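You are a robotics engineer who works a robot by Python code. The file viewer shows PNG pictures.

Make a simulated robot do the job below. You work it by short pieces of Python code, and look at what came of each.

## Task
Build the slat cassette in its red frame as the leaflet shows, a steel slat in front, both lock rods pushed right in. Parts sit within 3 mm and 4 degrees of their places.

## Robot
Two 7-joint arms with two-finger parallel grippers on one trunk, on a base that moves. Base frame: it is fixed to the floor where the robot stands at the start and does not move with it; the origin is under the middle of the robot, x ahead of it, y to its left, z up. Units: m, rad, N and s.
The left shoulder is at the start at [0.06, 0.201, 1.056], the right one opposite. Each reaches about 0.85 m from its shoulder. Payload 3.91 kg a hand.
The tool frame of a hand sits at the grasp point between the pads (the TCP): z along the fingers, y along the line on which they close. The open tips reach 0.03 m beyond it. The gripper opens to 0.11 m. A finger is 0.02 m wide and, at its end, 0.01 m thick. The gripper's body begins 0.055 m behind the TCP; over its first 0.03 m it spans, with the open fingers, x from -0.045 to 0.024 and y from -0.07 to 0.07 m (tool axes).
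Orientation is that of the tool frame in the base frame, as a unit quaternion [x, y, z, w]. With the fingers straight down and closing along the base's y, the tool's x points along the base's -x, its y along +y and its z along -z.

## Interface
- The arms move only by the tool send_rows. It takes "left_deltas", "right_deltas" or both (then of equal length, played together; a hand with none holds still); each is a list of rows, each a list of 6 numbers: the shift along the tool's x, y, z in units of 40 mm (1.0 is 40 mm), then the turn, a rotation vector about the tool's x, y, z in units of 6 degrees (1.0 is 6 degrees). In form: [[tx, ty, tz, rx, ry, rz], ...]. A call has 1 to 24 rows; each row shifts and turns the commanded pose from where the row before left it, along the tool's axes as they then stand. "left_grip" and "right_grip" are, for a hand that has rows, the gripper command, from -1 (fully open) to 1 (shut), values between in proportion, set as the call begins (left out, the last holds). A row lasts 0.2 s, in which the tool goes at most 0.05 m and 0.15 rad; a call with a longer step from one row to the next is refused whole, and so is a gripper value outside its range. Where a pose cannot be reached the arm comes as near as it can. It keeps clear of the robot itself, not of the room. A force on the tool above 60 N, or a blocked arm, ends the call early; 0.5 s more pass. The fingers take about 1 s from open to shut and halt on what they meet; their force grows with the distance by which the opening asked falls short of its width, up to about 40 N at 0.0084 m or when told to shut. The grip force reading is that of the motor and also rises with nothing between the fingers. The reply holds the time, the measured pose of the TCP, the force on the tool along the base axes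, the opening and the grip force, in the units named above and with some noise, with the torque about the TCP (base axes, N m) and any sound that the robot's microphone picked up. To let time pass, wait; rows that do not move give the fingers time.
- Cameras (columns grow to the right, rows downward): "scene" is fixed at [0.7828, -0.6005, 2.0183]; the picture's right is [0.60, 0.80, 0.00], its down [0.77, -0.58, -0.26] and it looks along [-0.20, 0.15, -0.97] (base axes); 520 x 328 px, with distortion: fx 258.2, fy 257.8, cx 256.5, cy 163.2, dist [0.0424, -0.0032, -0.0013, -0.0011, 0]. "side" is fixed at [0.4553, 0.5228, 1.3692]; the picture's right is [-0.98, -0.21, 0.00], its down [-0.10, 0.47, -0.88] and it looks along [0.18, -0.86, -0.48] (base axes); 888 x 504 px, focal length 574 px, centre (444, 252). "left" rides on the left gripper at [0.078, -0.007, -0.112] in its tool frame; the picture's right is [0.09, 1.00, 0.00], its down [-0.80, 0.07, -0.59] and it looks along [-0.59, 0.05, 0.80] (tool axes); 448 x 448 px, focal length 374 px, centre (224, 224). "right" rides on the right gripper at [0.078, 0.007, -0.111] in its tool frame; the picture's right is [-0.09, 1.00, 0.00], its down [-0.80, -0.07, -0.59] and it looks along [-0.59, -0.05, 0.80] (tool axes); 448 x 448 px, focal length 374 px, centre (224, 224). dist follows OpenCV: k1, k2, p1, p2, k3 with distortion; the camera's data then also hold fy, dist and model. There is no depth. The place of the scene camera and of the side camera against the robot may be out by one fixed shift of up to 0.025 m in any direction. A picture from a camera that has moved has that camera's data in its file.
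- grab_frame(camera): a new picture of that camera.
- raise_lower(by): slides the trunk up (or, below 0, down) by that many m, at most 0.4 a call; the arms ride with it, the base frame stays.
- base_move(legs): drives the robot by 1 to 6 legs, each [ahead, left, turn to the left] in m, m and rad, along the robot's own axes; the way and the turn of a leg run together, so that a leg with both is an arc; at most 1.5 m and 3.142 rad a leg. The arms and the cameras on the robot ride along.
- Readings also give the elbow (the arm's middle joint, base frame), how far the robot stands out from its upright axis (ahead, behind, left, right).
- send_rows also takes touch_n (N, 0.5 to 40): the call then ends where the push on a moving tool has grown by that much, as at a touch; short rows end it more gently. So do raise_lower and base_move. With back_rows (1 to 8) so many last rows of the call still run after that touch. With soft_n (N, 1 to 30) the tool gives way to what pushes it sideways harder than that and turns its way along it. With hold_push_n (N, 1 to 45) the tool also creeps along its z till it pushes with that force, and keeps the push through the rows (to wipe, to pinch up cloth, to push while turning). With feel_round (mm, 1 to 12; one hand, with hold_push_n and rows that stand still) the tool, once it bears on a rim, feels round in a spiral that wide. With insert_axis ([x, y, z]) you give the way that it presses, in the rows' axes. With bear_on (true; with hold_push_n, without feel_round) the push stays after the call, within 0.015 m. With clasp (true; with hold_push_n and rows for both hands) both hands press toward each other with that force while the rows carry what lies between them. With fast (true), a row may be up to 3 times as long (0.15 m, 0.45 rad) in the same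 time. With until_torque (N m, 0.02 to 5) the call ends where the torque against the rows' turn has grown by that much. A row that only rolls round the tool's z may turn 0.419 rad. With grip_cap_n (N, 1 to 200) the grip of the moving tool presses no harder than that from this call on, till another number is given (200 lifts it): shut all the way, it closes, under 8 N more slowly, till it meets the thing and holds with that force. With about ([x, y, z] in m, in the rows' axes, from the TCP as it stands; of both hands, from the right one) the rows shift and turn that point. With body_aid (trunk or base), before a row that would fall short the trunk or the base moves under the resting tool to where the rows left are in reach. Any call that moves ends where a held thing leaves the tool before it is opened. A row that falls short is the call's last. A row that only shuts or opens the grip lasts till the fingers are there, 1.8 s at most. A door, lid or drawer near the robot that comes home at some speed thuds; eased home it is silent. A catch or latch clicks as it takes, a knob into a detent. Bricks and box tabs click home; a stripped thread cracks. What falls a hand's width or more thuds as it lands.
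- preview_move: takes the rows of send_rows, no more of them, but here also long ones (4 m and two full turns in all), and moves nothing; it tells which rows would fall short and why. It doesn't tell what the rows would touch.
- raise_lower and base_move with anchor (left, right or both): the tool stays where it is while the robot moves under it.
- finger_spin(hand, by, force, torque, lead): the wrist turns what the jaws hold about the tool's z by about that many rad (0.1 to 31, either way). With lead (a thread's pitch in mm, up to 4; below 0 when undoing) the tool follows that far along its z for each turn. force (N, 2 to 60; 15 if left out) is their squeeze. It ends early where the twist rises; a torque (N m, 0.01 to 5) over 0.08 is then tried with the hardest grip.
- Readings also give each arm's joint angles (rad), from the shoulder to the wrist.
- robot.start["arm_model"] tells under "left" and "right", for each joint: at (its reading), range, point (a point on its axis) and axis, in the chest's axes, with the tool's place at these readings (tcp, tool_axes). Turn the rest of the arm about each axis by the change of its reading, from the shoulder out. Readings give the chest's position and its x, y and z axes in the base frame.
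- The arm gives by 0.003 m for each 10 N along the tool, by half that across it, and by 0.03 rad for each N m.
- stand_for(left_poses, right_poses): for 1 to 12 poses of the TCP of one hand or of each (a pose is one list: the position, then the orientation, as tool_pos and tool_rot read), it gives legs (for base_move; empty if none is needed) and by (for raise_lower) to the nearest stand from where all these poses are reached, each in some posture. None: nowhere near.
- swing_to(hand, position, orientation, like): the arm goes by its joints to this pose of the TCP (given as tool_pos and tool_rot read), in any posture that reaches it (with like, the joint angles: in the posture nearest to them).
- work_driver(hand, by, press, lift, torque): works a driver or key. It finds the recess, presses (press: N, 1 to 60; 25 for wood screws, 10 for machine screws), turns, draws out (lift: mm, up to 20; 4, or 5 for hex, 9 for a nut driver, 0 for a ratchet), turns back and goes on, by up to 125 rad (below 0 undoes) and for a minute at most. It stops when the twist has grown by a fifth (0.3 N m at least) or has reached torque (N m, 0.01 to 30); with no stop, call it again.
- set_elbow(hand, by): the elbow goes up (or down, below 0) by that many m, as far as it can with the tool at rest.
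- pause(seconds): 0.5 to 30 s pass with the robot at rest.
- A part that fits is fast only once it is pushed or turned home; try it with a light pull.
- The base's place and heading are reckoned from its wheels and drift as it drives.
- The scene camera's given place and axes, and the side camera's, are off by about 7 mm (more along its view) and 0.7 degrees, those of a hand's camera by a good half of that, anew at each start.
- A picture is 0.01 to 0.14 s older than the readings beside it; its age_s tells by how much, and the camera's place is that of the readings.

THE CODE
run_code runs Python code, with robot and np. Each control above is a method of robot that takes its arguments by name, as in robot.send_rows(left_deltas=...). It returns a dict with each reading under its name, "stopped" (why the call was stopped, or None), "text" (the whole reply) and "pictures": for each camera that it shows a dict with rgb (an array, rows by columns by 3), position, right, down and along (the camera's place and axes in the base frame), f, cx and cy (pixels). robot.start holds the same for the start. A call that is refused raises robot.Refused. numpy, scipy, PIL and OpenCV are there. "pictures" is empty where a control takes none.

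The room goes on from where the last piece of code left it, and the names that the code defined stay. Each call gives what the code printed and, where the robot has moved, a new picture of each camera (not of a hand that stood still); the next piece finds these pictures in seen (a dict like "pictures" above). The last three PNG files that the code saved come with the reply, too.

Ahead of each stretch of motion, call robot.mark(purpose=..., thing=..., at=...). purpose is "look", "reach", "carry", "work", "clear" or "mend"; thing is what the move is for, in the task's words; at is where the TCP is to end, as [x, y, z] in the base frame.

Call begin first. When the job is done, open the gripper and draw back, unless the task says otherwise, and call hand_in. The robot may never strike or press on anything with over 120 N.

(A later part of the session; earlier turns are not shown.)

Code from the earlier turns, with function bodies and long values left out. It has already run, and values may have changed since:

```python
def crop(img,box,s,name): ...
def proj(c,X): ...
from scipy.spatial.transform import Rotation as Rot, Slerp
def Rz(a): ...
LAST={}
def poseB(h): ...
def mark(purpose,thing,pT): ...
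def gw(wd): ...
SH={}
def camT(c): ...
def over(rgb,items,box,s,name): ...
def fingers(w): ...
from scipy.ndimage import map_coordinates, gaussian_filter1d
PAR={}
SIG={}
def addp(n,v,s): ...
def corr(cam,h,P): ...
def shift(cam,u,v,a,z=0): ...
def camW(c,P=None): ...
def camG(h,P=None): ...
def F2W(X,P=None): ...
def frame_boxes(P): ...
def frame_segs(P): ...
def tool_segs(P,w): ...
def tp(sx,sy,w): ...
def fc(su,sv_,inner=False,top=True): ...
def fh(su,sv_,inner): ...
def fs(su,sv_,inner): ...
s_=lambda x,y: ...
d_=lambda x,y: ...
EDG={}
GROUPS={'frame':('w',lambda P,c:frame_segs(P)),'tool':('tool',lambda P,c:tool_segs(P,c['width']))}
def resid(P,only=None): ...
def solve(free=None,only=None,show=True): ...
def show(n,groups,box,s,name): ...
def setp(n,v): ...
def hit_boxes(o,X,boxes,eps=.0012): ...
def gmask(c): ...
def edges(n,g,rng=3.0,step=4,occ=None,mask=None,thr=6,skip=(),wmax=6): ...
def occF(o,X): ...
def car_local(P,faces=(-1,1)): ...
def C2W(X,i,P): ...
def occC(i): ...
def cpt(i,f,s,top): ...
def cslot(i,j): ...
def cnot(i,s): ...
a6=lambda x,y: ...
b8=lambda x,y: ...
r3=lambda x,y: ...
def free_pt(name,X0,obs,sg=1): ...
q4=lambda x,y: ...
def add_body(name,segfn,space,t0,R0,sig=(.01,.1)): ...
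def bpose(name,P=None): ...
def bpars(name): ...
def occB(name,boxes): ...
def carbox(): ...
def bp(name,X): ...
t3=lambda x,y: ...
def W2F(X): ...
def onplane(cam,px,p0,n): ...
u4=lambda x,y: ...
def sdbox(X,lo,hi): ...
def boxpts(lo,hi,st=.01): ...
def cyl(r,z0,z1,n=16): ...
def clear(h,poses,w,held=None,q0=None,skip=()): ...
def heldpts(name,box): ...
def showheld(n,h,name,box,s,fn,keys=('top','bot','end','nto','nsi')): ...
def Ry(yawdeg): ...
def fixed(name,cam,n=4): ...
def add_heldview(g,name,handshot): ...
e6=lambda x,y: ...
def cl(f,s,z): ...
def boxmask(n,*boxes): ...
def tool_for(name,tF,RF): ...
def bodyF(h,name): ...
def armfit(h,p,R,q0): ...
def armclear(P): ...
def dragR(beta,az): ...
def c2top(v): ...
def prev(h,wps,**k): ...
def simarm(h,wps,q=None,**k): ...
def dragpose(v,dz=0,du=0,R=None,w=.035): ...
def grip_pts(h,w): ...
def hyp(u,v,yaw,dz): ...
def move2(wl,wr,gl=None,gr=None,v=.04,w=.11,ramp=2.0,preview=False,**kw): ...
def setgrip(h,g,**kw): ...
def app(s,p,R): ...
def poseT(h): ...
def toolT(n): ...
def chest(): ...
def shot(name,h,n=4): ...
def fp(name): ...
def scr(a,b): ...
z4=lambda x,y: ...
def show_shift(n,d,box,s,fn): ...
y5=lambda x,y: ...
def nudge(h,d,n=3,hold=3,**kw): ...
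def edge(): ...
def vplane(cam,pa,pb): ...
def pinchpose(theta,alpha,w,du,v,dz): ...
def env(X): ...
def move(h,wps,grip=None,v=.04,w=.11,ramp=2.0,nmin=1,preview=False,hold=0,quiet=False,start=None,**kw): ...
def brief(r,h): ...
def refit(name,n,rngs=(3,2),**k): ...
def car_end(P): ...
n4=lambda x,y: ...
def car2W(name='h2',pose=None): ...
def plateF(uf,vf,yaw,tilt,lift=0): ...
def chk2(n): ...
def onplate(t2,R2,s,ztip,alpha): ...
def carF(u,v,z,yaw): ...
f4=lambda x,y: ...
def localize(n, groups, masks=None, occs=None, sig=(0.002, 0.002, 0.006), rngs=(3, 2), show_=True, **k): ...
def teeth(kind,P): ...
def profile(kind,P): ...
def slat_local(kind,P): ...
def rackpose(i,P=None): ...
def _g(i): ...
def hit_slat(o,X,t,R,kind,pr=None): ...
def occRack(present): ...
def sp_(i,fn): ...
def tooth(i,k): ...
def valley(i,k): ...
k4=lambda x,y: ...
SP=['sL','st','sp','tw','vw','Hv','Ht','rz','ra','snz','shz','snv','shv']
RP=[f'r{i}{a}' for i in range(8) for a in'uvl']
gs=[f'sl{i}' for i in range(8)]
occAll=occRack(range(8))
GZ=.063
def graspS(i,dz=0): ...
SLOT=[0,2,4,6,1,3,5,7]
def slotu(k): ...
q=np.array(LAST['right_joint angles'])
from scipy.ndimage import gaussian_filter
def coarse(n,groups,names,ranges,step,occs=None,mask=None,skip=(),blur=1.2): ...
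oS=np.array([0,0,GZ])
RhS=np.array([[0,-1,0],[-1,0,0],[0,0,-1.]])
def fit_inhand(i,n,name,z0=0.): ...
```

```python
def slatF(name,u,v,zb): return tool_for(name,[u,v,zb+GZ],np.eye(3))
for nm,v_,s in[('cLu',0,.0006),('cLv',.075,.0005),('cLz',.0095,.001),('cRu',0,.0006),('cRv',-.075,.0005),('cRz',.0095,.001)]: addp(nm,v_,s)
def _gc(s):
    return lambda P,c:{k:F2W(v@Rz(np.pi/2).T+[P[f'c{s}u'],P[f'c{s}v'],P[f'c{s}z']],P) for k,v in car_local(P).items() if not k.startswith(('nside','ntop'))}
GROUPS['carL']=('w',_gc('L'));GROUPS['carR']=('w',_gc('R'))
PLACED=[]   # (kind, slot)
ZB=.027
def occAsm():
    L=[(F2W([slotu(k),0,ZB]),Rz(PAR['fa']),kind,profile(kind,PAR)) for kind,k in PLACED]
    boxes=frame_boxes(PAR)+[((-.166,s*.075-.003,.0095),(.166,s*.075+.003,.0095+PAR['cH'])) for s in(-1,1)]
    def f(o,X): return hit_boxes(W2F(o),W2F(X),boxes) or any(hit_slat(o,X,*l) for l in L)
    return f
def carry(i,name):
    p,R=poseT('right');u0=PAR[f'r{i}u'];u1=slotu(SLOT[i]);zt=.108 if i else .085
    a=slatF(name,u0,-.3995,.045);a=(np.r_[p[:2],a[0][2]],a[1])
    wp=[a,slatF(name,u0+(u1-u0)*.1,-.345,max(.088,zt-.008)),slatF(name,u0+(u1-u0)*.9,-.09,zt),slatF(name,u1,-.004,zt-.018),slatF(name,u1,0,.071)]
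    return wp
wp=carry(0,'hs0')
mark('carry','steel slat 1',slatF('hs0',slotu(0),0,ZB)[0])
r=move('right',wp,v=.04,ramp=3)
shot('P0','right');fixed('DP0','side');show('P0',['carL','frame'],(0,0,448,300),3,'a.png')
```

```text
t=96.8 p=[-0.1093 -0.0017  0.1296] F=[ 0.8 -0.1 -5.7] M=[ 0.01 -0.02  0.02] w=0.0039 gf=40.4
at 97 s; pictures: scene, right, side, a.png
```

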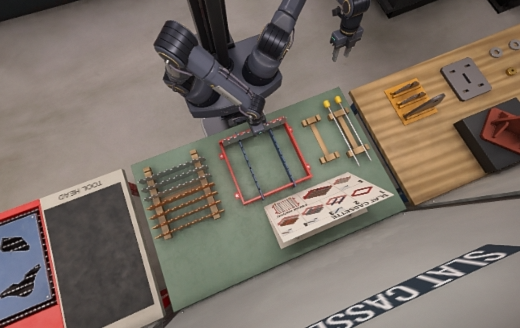

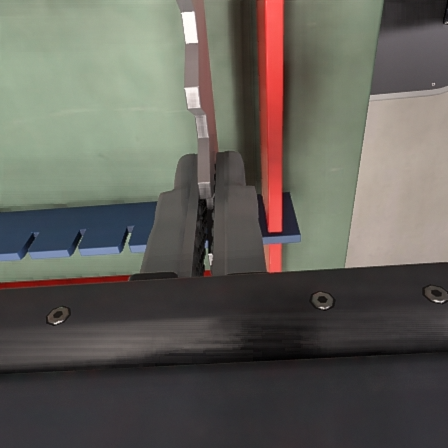

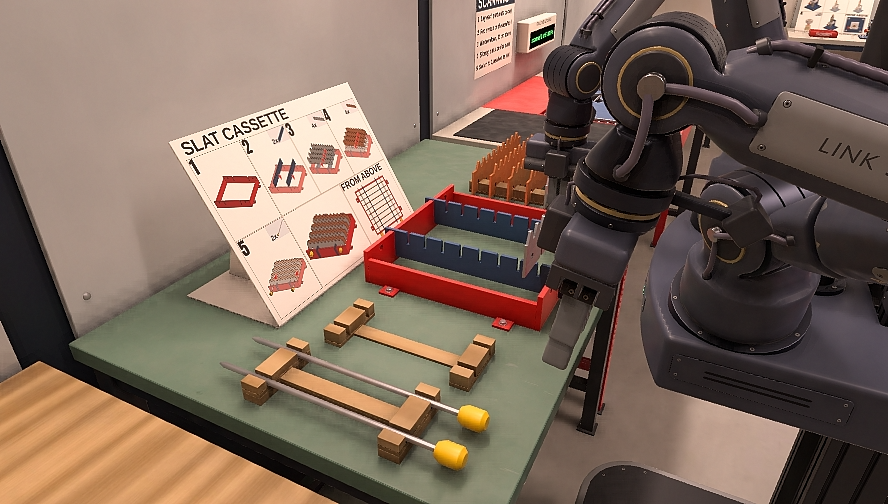

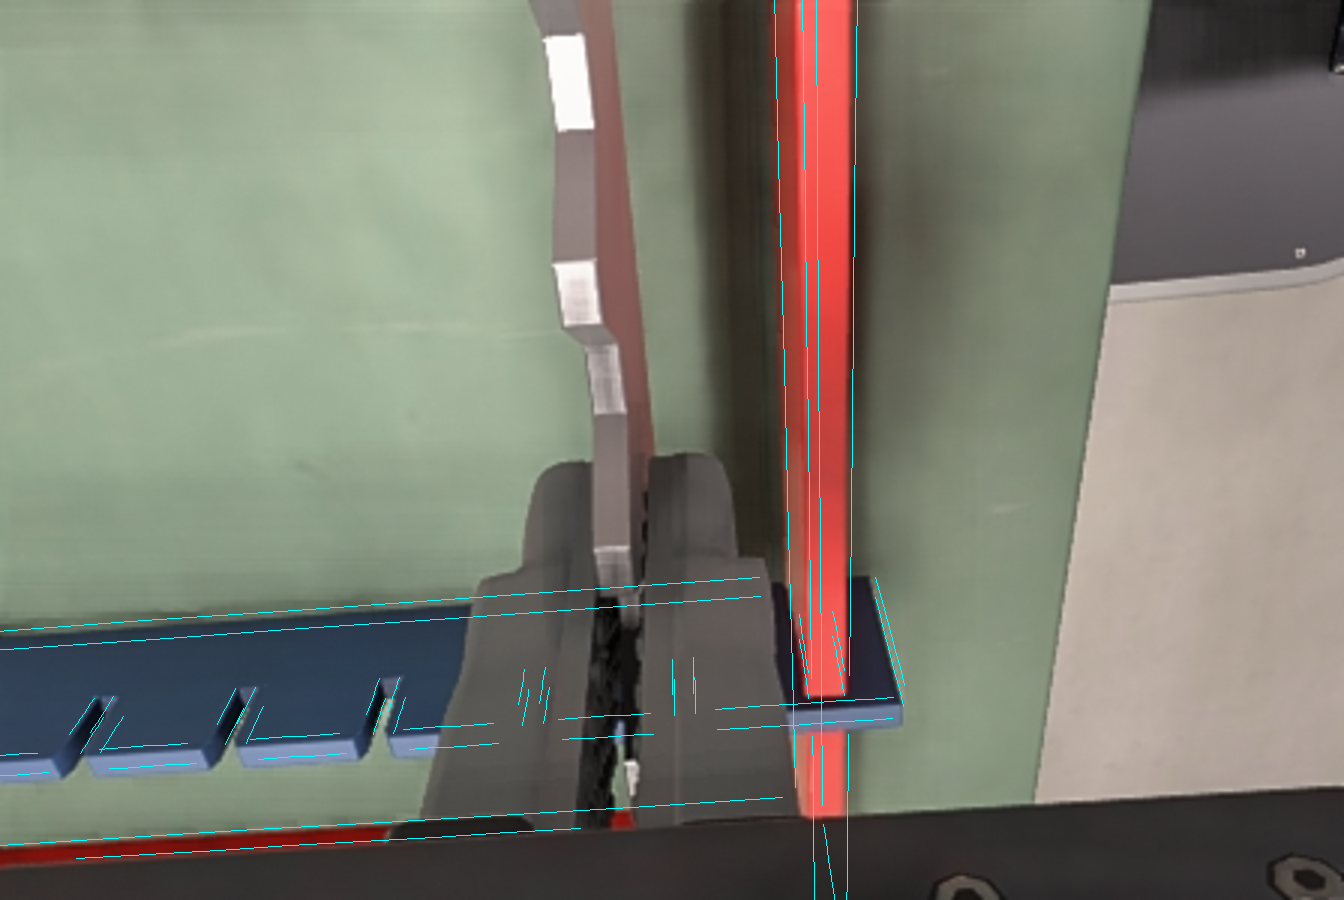

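```python
def camW(c,P=None):
    P=P or PAR
    if isinstance(c,str): c=SH[c]
    if '_T' not in c: c['_T']={k:v for k,v in camT(c).items() if k!='rgb'}
    d=corr(c['_T'],c['hand'],P);s=c.get('stand')
    if s: d=shift(d,P[s+'u'],P[s+'v'],P[s+'a'],P.get(s+'z',0))
    return d
def app(s,p,R):
    if not s: return p,R
    Q=Rz(PAR[s+'a']);return Q@p+[PAR[s+'u'],PAR[s+'v'],PAR.get(s+'z',0)],Q@R
def loc_place(n,extra=()):
    s='q'+n;c=SH[n];base=c['stand']
    for a,sg in zip('uvaz',(.002,.002,.004,.0012)): addp(s+a,PAR.get(base+a,0),sg)
    pb,Rb_=toolT(n);c['stand']=s;oc_=occAsm();mk=boxmask(n,(172,0,226,200))
    G=['carL','frame']+list(extra)
    coarse(n,G,[s+'u',s+'v'],[.004,.004],.0005,{g:oc_ for g in G},mk,skip=('slot1','slot-1o','slot1o','slot1i','slot-1i'))
    for rg in(2,1.5):
        for g in G: edges(n,g,rng=rg,occ=oc_,mask=mk,thr=4,skip=() if g!='frame' else('slot',))
        solve([s+a for a in'uvaz'],[n],show=rg<2)
    pa,Ra=toolT(n);print('corr',pa-pb,Rot.from_matrix(Ra@Rb_.T).as_rotvec()[2].round(4));return pa,Ra
def slat_now(name,pose):
    t,Rb=bpose(name);p,R=pose;RF=Rz(-PAR['fa'])@R@Rb;return W2F(R@(t-Rb@oS)+p),Rot.from_matrix(RF).as_rotvec()
PAR['hs0_r0']=-.005
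pose=loc_place('P0');print(slat_now('hs0',pose),slotu(0))
show('P0',['carL','frame'],(0,150,330,300),4,'a.png')
```

```text
rms 0.435 171 qP0u=0.1±0.1 qP0v=-1.0±0.1 qP0a=0.6±0.7 qP0z=0.5±0.2
corr [-0.0009 -0.0024  0.0005] 0.0015
(array([-0.1182, -0.0009,  0.0743]), array([ 0.0061, -0.0012,  0.0014])) -0.11854078742058276
at 97 s; pictures: a.png
```

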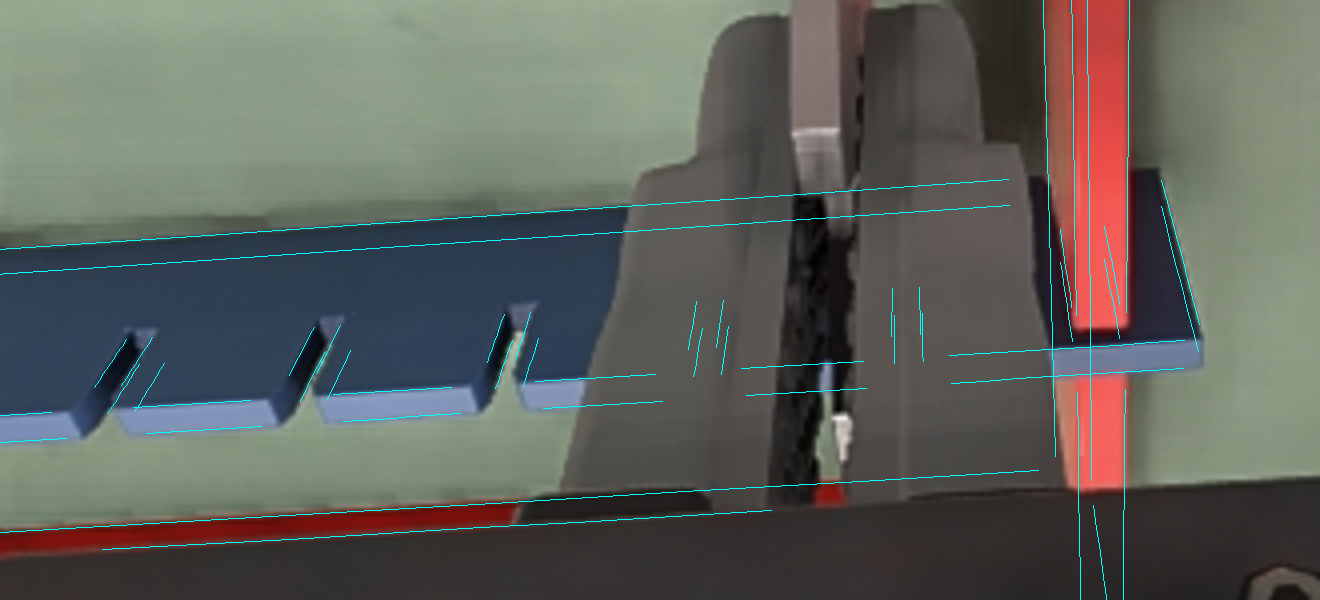

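```python
def insert(i,name,pose):
    u1=slotu(SLOT[i])
    wp=[slatF(name,u1,0,.066),slatF(name,u1,0,.045),slatF(name,u1,0,.021)]
    pr0=poseT('right')[0]
    r=move('right',wp,v=.006,ramp=1,touch_n=8,start=pose)
    p,R=poseT('right');s=slat_now(name,(p+pose[0]-pr0,R));print('slat',s);return r,s
r,s=insert(0,'hs0',pose)
shot('I0','right');fixed('DI0','side');crop(SH['I0']['rgb'],(0,0,448,300),2.5,'a.png');crop(SH['DI0']['rgb'],(430,170,600,330),6,'b.png')
```

```text
t=99.8 p=[-0.1096 -0.0015  0.0795] F=[-1.2  0.3 -5.2] M=[-0.01  0.09  0.05] w=0.0039 gf=40.2 STOP: stopped in row 10 (right hand): the force on the tool changed by as much as was asked; the commanded pose now 
slat (array([-0.1188, -0.0014,  0.0243]), array([-0.0029,  0.003 ,  0.0024]))
at 100 s; pictures: scene, right, side, a.png, b.png
```

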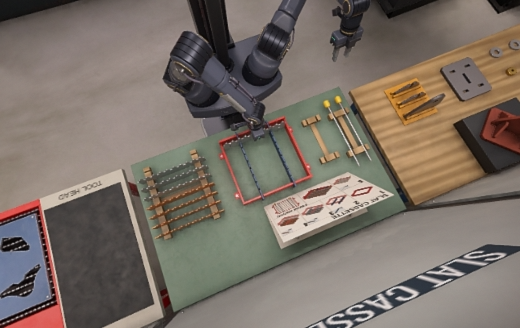

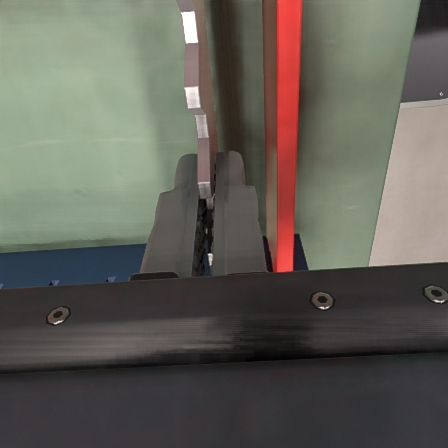

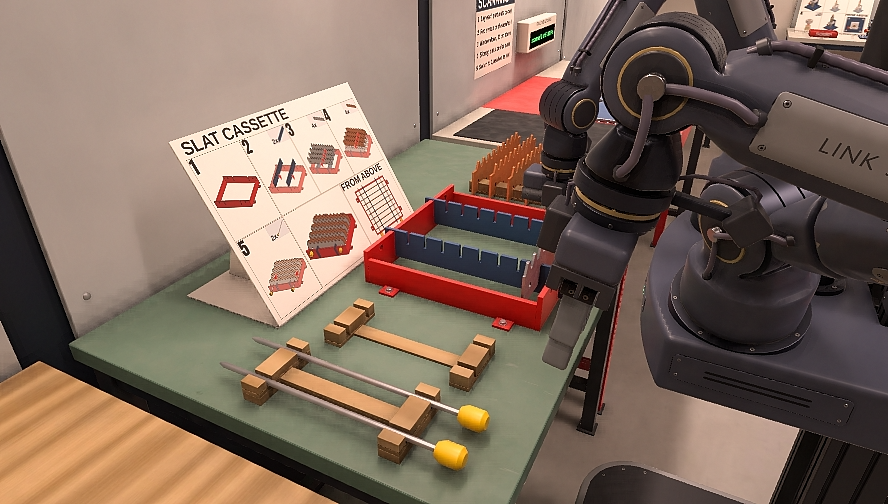

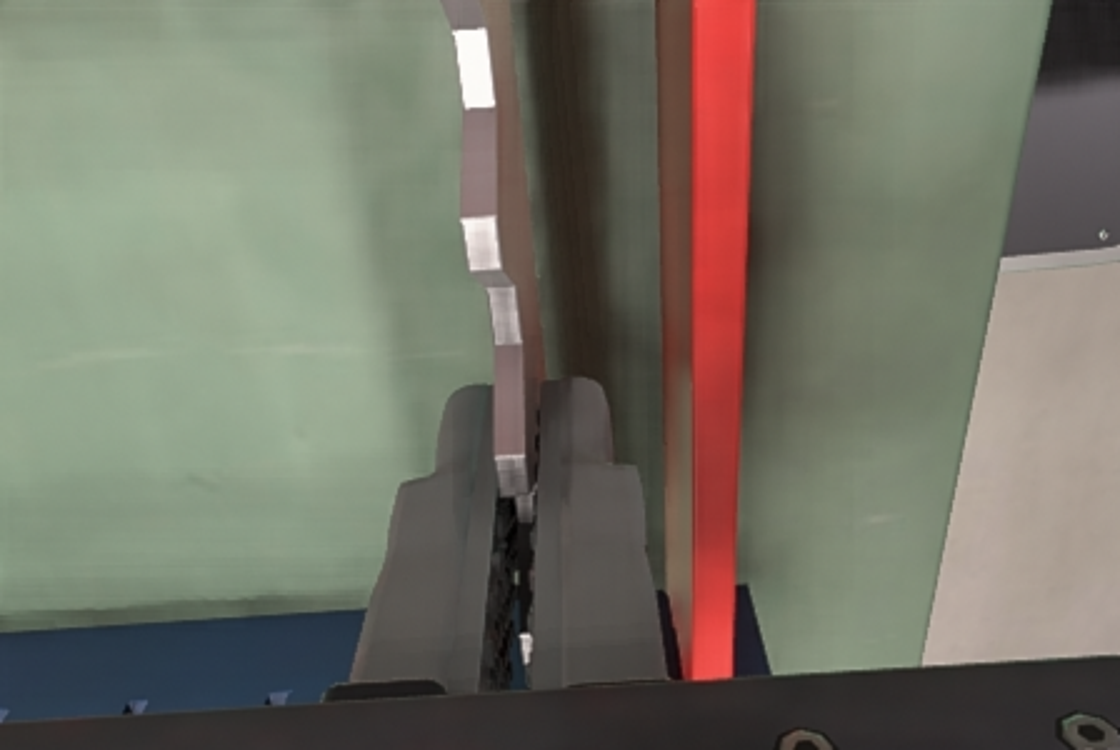

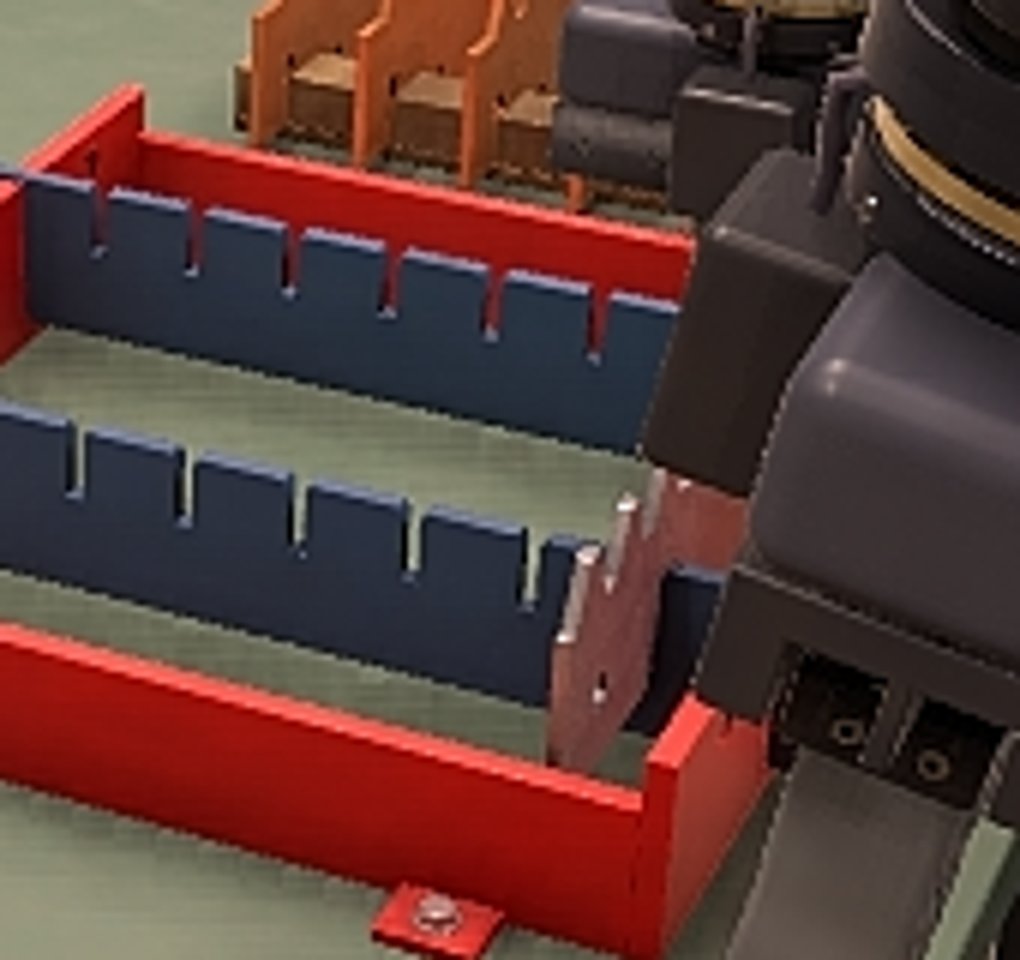

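```python
ZB=.0245
NAMES=['steel slat %d'%k for k in(1,2,3,4)]+['copper slat %d'%k for k in(1,2,3,4)]
def fit_inhand(i,n,name,z0=0.):
    kind=i//4
    add_body(name,lambda P:{k:v-oS for k,v in slat_local(kind,P).items()},'tool',[0,0,z0],RhS,sig=(.003,.003))
    SIG[name+'_t1']=.0005;SIG[name+'_t2']=.0015;SIG[name+'_r1']=.005;setp(name+'_r0',-.003);setp(name+'_r2',-.004)
    def occ(o,X):
        t,R=bpose(name);return hit_slat(o,X,t-R@oS,R,kind)
    mk=boxmask(n,(0,168,448,448))
    coarse(n,[name],[name+'_t0',name+'_t1'],[.004,.001],.00033,{name:occ},mk,skip=('bot',))
    for rg in(2.5,1.5):
        edges(n,name,rng=rg,occ=occ,mask=mk,thr=5,skip=('bot',))
        keep=EDG[n,name];edges(n,name,rng=rg,occ=occ,mask=boxmask(n,(0,0,448,168),(0,268,448,448)),thr=6,skip=('bot','top','end'));EDG[n,name]=keep+EDG[n,name]
        solve(bpars(name),[n],show=rg<2)
BIAS_R=np.array([.0005,-.0005,0]);BIAS_F=np.array([.0009,.002,-.001])
def release_and_fetch(i):
    j=i-1;p,R=poseT('right')
    mark('clear',NAMES[j],p+[0,0,.06]);setgrip('right',gw(.018));PLACED.append((j//4,SLOT[j]))
    g=graspS(i)[0]+BIAS_R;zt=p[2]+.068
    wp=[(p+[0,-.004,.042],R),(np.array([p[0]+.1*(g[0]-p[0]),p[1]-.06,zt]),Ry(90)),(np.array([g[0]+.05*(p[0]-g[0]),g[1]+.06,zt-.01]),Ry(90)),(g+[0,.003,.045],Ry(90)),(g,Ry(90))]
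    mark('reach',NAMES[i],g);r=move('right',wp,v=.042,ramp=3)
    assert not r['stopped']
    d=poseT('right')[0]-g;assert np.linalg.norm(d)<.005,d
    r=setgrip('right',1);assert .003<r['right_gripper_width']<.005
    shot(f'H{i}','right');fit_inhand(i,f'H{i}',f'hs{i}')
    t=bpose(f'hs{i}')[0];assert np.abs(t).max()<.0045,t
def bring(i):
    nm=f'hs{i}';wp=carry(i,nm);wp=wp[:2]+[(a+BIAS_F,b) for a,b in wp[2:]]
    mark('carry',NAMES[i],slatF(nm,slotu(SLOT[i]),0,ZB)[0]);r=move('right',wp,v=.042,ramp=3);assert not r['stopped']
    shot(f'P{i}','right');pose=loc_place(f'P{i}');s=slat_now(nm,pose);print('hover',s,'slot',round(slotu(SLOT[i]),4))
    show(f'P{i}',['carL','frame',nm],(0,0,448,300),3,'a.png')
    assert abs(s[0][0]-slotu(SLOT[i]))<.005 and abs(s[0][1])<.005
    return pose
release_and_fetch(1);pose=bring(1)
```

```text
t=101.3 p=[-0.1115 -0.0011  0.0791] F=[-0.4  0.4  0.3] M=[ 0.01 -0.03 -0.03] w=0.0178 gf=0.1 
t=105.4 p=[-0.1061 -0.4015  0.0611] F=[ 0.3 -0.  -0.4] M=[-0.    0.01  0.01] w=0.0178 gf=0.2 
t=106.2 p=[-0.1072 -0.4003  0.0605] F=[ 0.8 -0.4  0.1] M=[ 0.02 -0.03  0.04] w=0.0039 gf=39.9 
rms 0.827 73 hs1_t0=-1.6±0.1 hs1_t1=0.1±0.1 hs1_t2=0.2±0.2 hs1_r0=-3.4±2.7 hs1_r1=-1.0±3.3 hs1_r2=-2.8±1.5
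t=110.3 p=[-0.0398 -0.0051  0.1266] F=[-0.2  0.5 -4.8] M=[-0.02  0.   -0.01] w=0.0039 gf=40.0 
rms 0.436 208 qP1u=0.6±0.1 qP1v=-0.9±0.1 qP1a=-0.4±0.5 qP1z=-0.3±0.1
corr [-0.0003 -0.0021 -0.0003] 0.0005
hover (array([-0.0486, -0.0028,  0.07  ]), array([-0.0011,  0.0053, -0.0023])) slot -0.0508
at 110 s; pictures: scene, right, side, a.png
```

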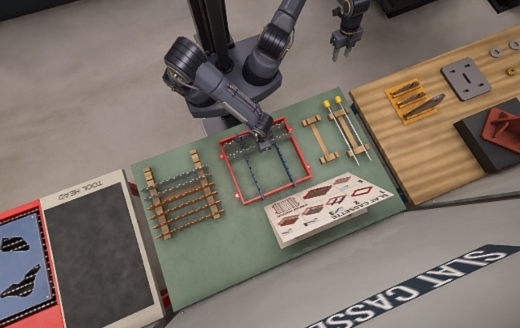

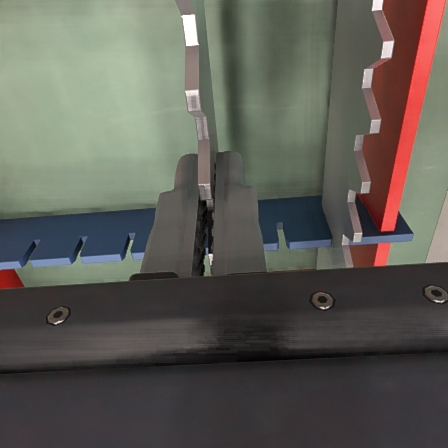

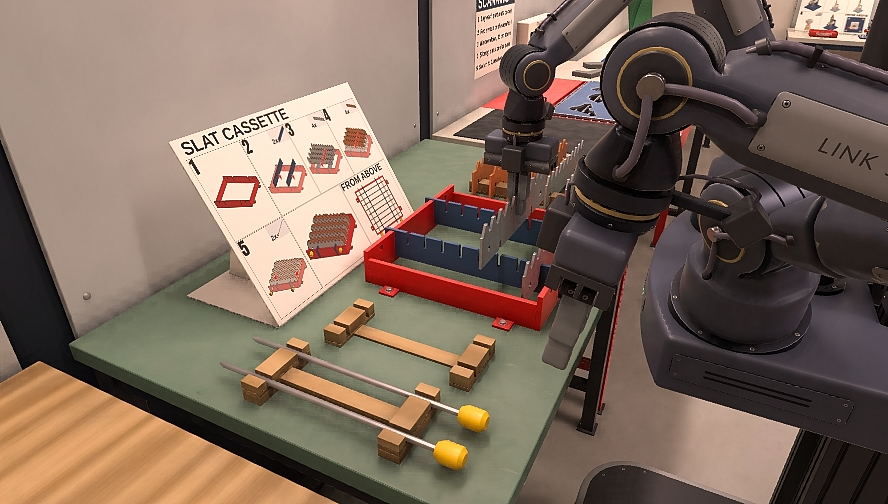

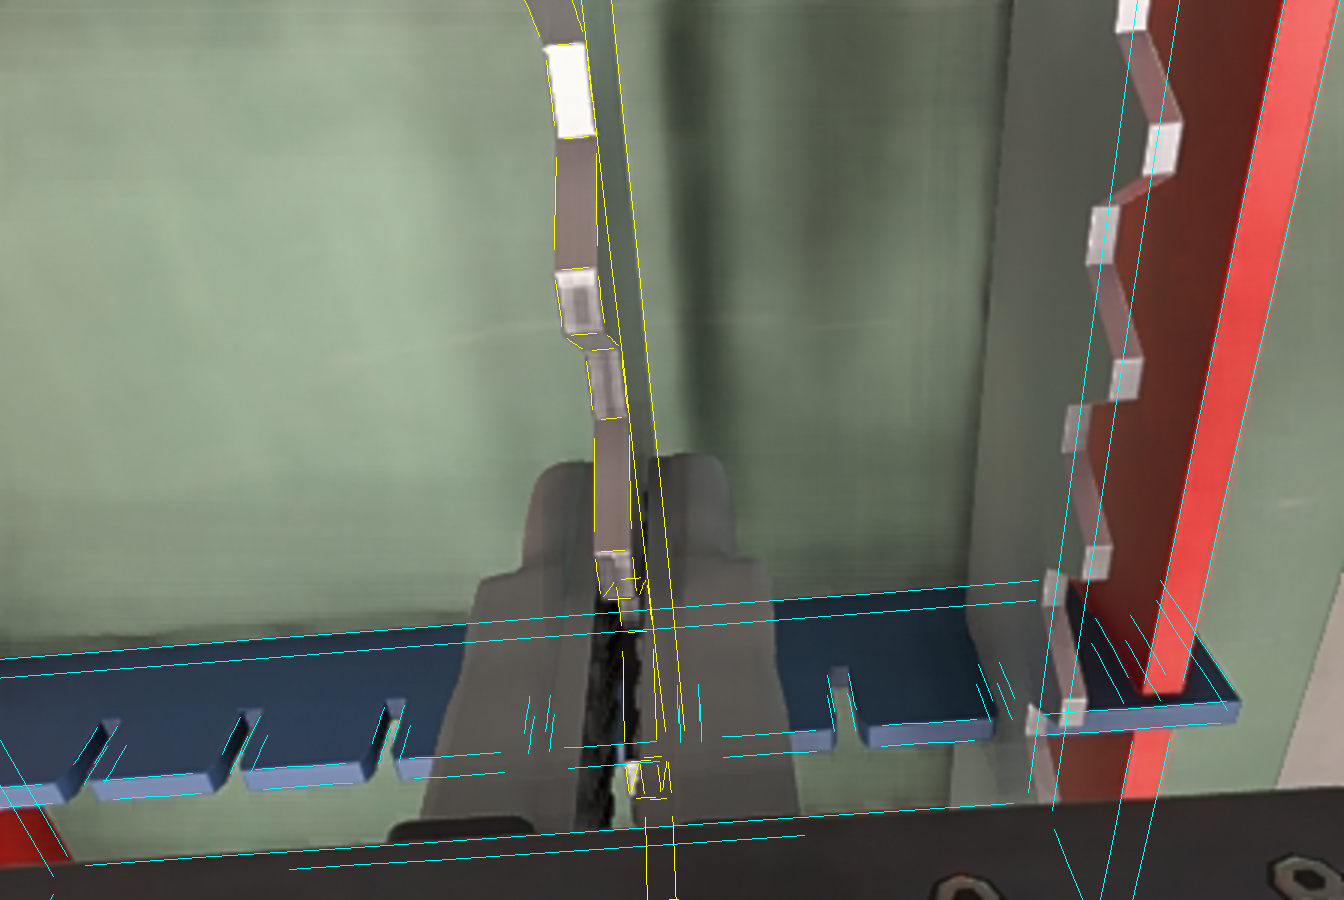

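```python
def insert(i,name,pose):
    u1=slotu(SLOT[i]);z0=slat_now(name,pose)[0][2]
    wp=[slatF(name,u1,0,max(.066,z0-.004)),slatF(name,u1,0,.05),slatF(name,u1,0,.019)]
    pr0=poseT('right')[0]
    r=move('right',wp,v=.005,ramp=1.5,touch_n=8,start=pose)
    p,R=poseT('right');s=slat_now(name,(p+pose[0]-pr0,R));print('slat',s)
    shot(f'I{i}','right',2);fixed(f'DI{i}','side',2);crop(SH[f'DI{i}']['rgb'],(360,150,600,330),5,'b.png')
    return r,s
r,s=insert(1,'hs1',pose)
```

```text
t=113.4 p=[-0.0423 -0.0026  0.0795] F=[-0.3  0.1 -3.7] M=[0.09 0.04 0.1 ] w=0.0039 gf=40.0 STOP: stopped in row 13 (right hand): the force on the tool changed by as much as was asked; the commanded pose now 
slat (array([-0.0507, -0.0002,  0.0229]), array([ 0.0007, -0.001 , -0.0015]))
at 113 s; pictures: scene, right, side, b.png
```

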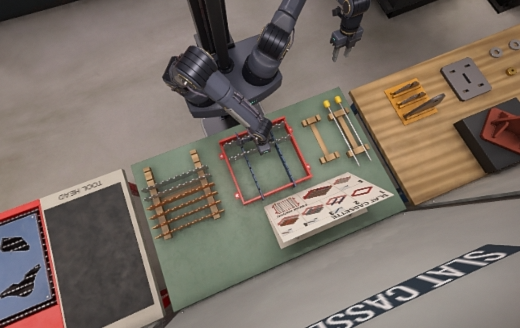

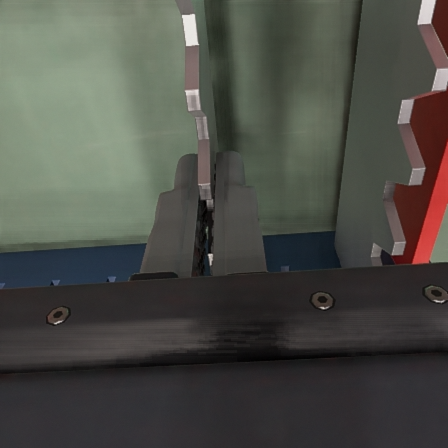

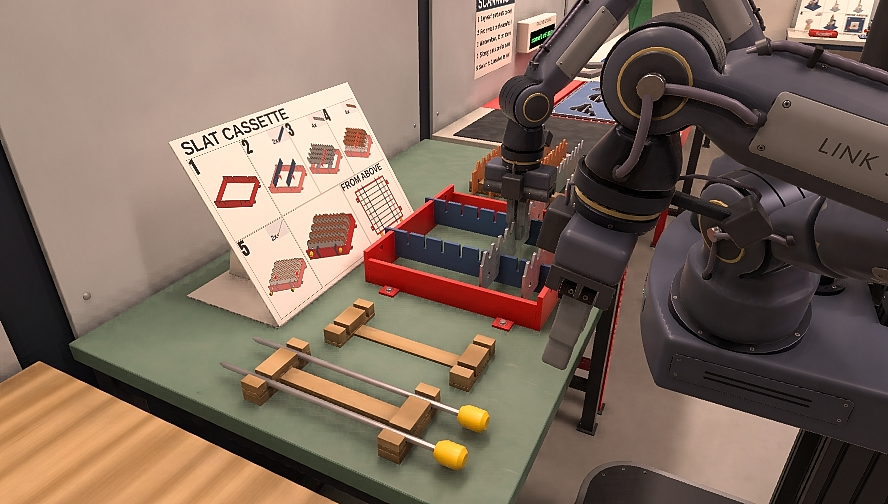

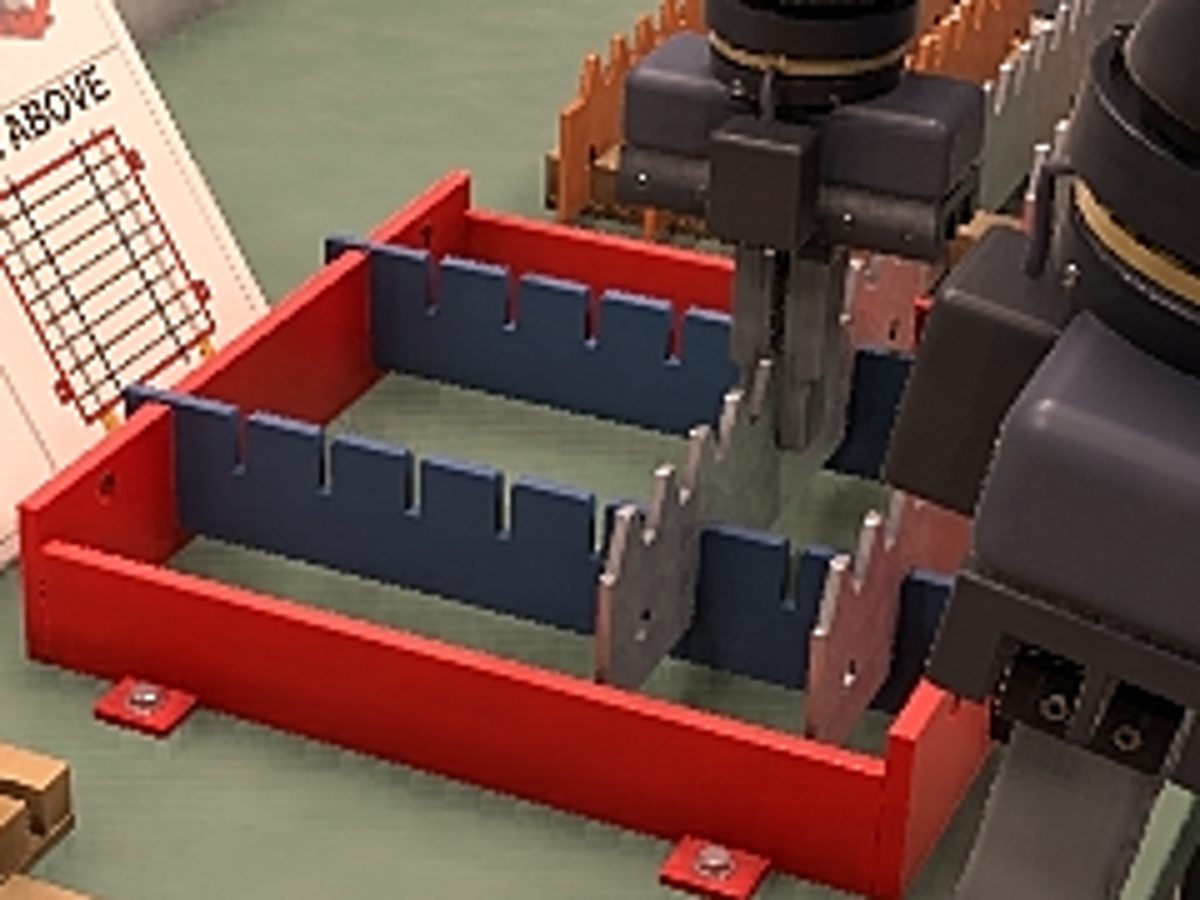

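```python
BIAS_R=np.array([0.,0,0]);BIAS_F=np.array([0.,.002,0])
release_and_fetch(2);pose=bring(2);r,s=insert(2,'hs2',pose)
```

```text
t=114.3 p=[-0.0425 -0.0028  0.0796] F=[-0.1 -0.1  0.7] M=[-0.02  0.    0.05] w=0.0178 gf=0.1 
t=118.4 p=[-0.0646 -0.403   0.0607] F=[-0.5  0.3 -0.8] M=[-0.02 -0.01 -0.01] w=0.0178 gf=0.0 
t=119.2 p=[-0.0653 -0.4017  0.0628] F=[-0.4  1.8  1.3] M=[-0.    0.01  0.07] w=0.0037 gf=40.4 
rms 0.832 73 hs2_t0=-0.5±0.1 hs2_t1=0.1±0.1 hs2_t2=0.8±0.2 hs2_r0=-2.8±2.7 hs2_r1=-3.3±3.3 hs2_r2=-3.7±1.5
t=123.4 p=[ 0.0238 -0.0015  0.1259] F=[-0.  -0.2 -5.5] M=[-0.02 -0.01  0.03] w=0.0037 gf=40.3 
rms 0.579 171 qP2u=0.5±0.1 qP2v=-1.2±0.1 qP2a=-3.3±0.5 qP2z=1.3±0.1
corr [-0.0005 -0.0024  0.0013] -0.0024
hover (array([0.0152, 0.0005, 0.0703]), array([-0.0003, -0.0007, -0.0011])) slot 0.0169
t=126.4 p=[ 0.0262 -0.0014  0.0806] F=[-2.1 -0.6 -2.5] M=[0.15 0.05 0.09] w=0.0037 gf=39.6 STOP: stopped in row 12 (right hand): the force on the tool changed by as much as was asked; the commanded pose now 
slat (array([0.0175, 0.0007, 0.025 ]), array([0.002 , 0.0009, 0.0021]))
at 126 s; pictures: scene, right, side, a.png, b.png
```

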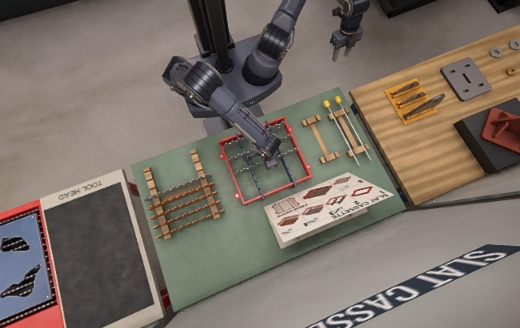

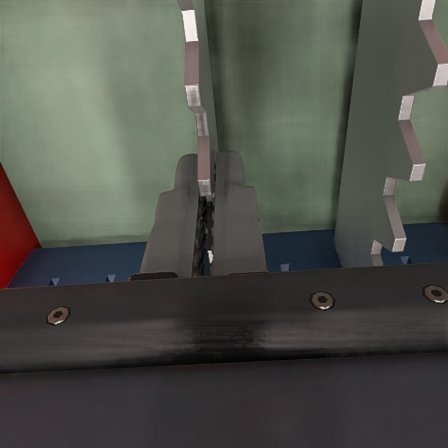

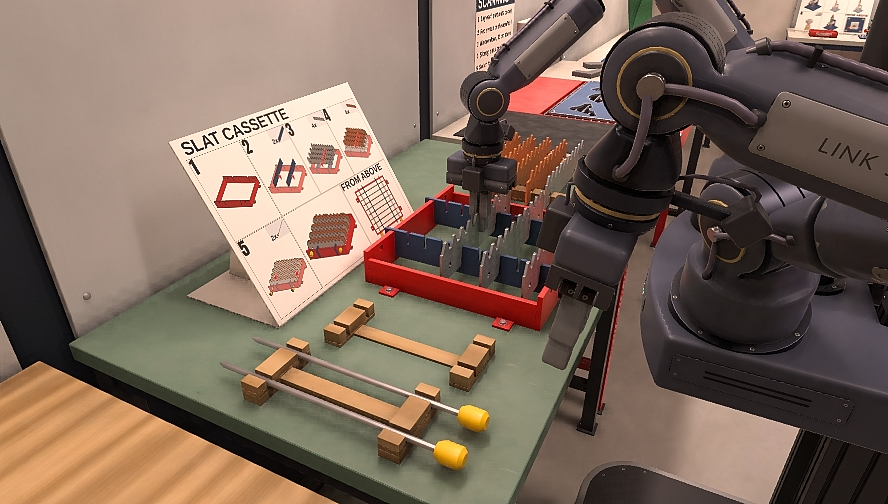

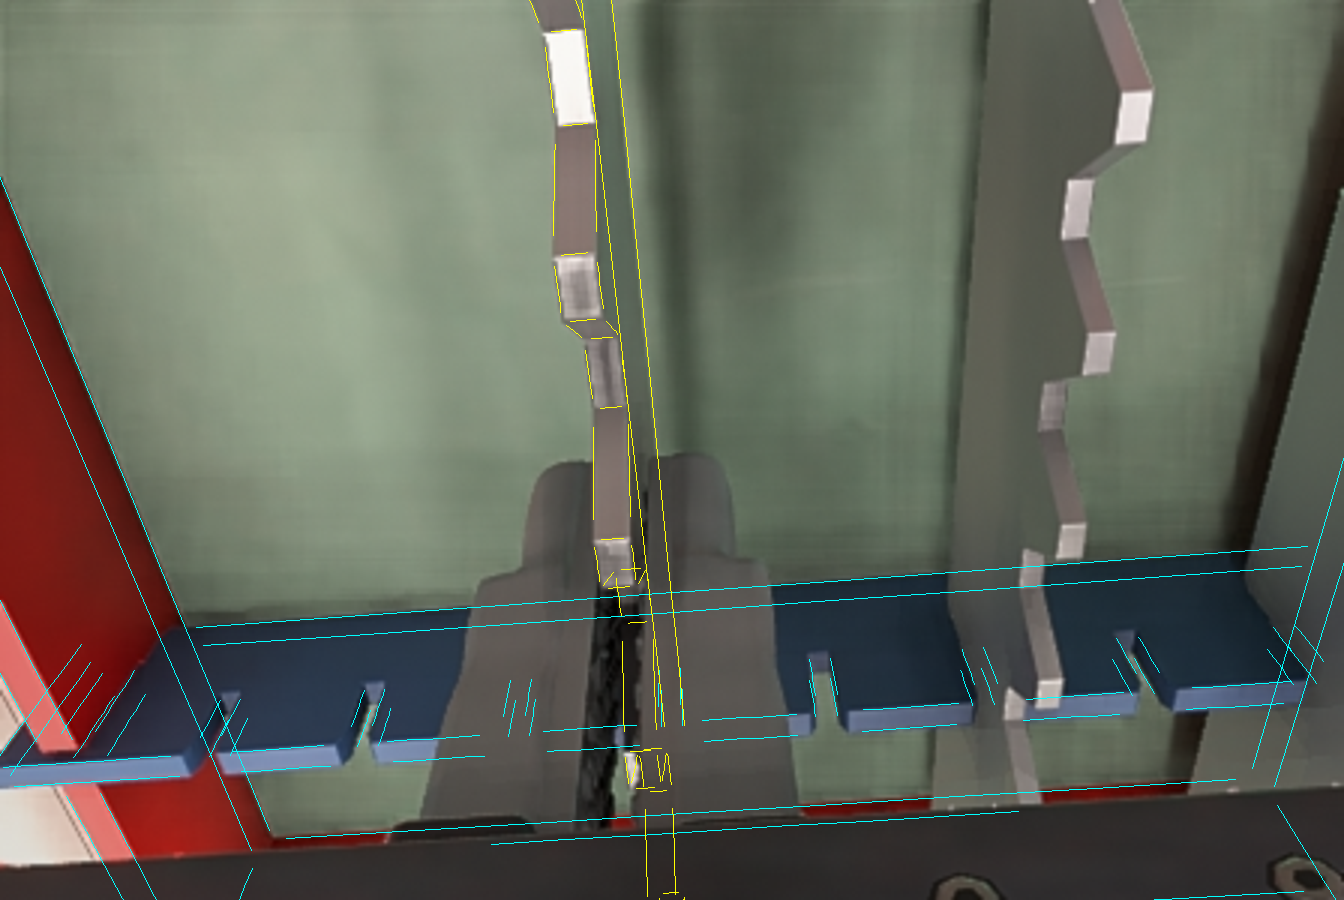

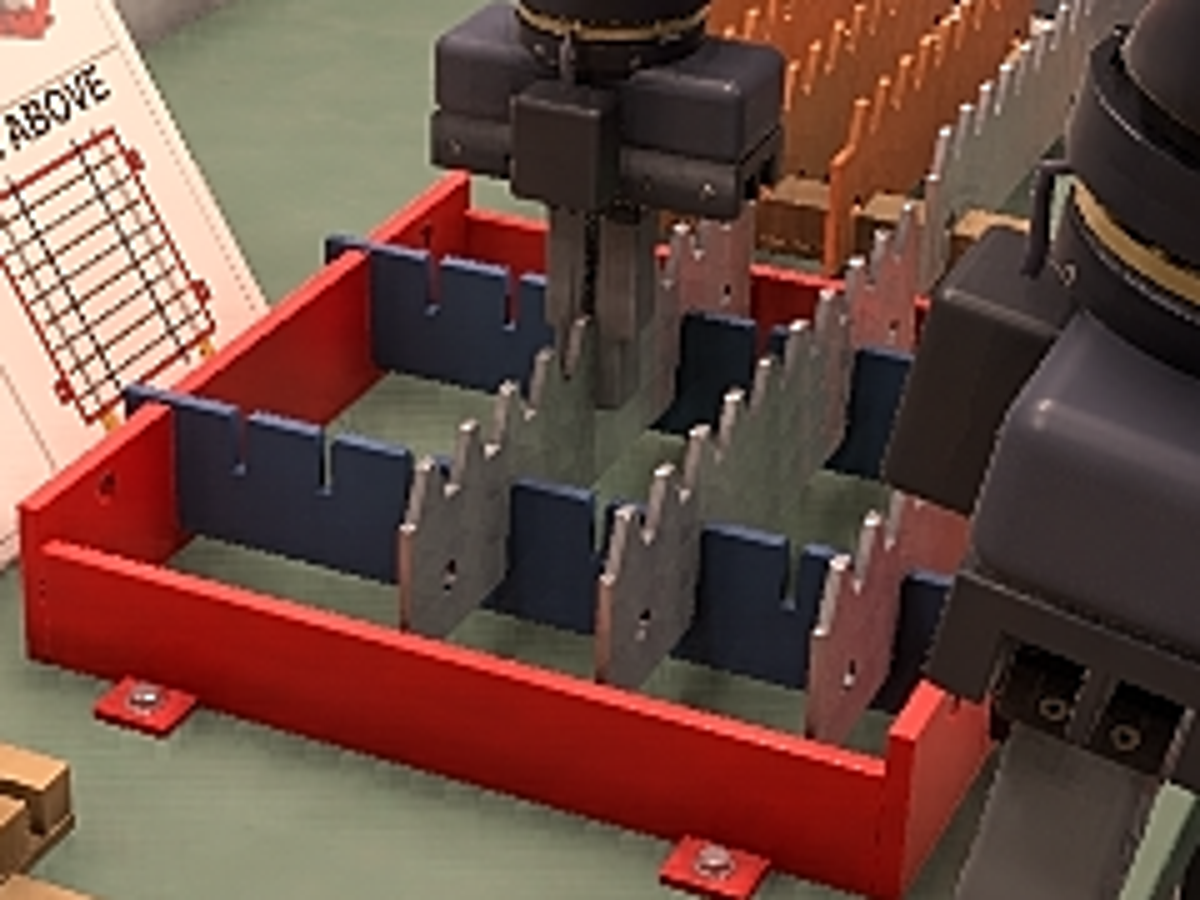

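```python
release_and_fetch(3);pose=bring(3);r,s=insert(3,'hs3',pose)
```

```text
t=127.1 p=[ 0.0256 -0.0015  0.0804] F=[-0.   0.1  0. ] M=[0.03 0.01 0.03] w=0.0182 gf=0.0 
t=131.4 p=[-0.0236 -0.4046  0.0604] F=[-0.1  0.2  0.2] M=[ 0.01  0.05 -0.01] w=0.0182 gf=0.0 
t=132.2 p=[-0.0223 -0.4028  0.0608] F=[ 0.3 -0.   0.5] M=[-0.01 -0.03  0.03] w=0.0039 gf=40.2 
rms 0.835 73 hs3_t0=-2.2±0.1 hs3_t1=0.1±0.1 hs3_t2=0.6±0.3 hs3_r0=-3.6±2.7 hs3_r1=-3.3±3.4 hs3_r2=-3.4±1.5
t=136.4 p=[ 0.0918 -0.0062  0.1293] F=[-0.9 -0.8 -4.6] M=[-0.01  0.02 -0.02] w=0.0039 gf=40.4 
rms 0.431 185 qP3u=0.3±0.1 qP3v=-1.0±0.1 qP3a=-0.4±0.6 qP3z=-0.4±0.2
corr [-0.0007 -0.0022 -0.0004] 0.0006
hover (array([ 0.0832, -0.0012,  0.0722]), array([ 0.0022, -0.0018,  0.    ])) slot 0.0847
t=139.5 p=[ 0.0946 -0.005   0.0804] F=[ 0.1 -1.6 -3.3] M=[ 0.07 -0.   -0.05] w=0.0039 gf=40.2 STOP: stopped in row 13 (right hand): the force on the tool changed by as much as was asked; the commanded pose now 
slat (array([ 0.086 , -0.0002,  0.0233]), array([-0.0019, -0.002 ,  0.0002]))
at 140 s; pictures: scene, right, side, a.png, b.png
```

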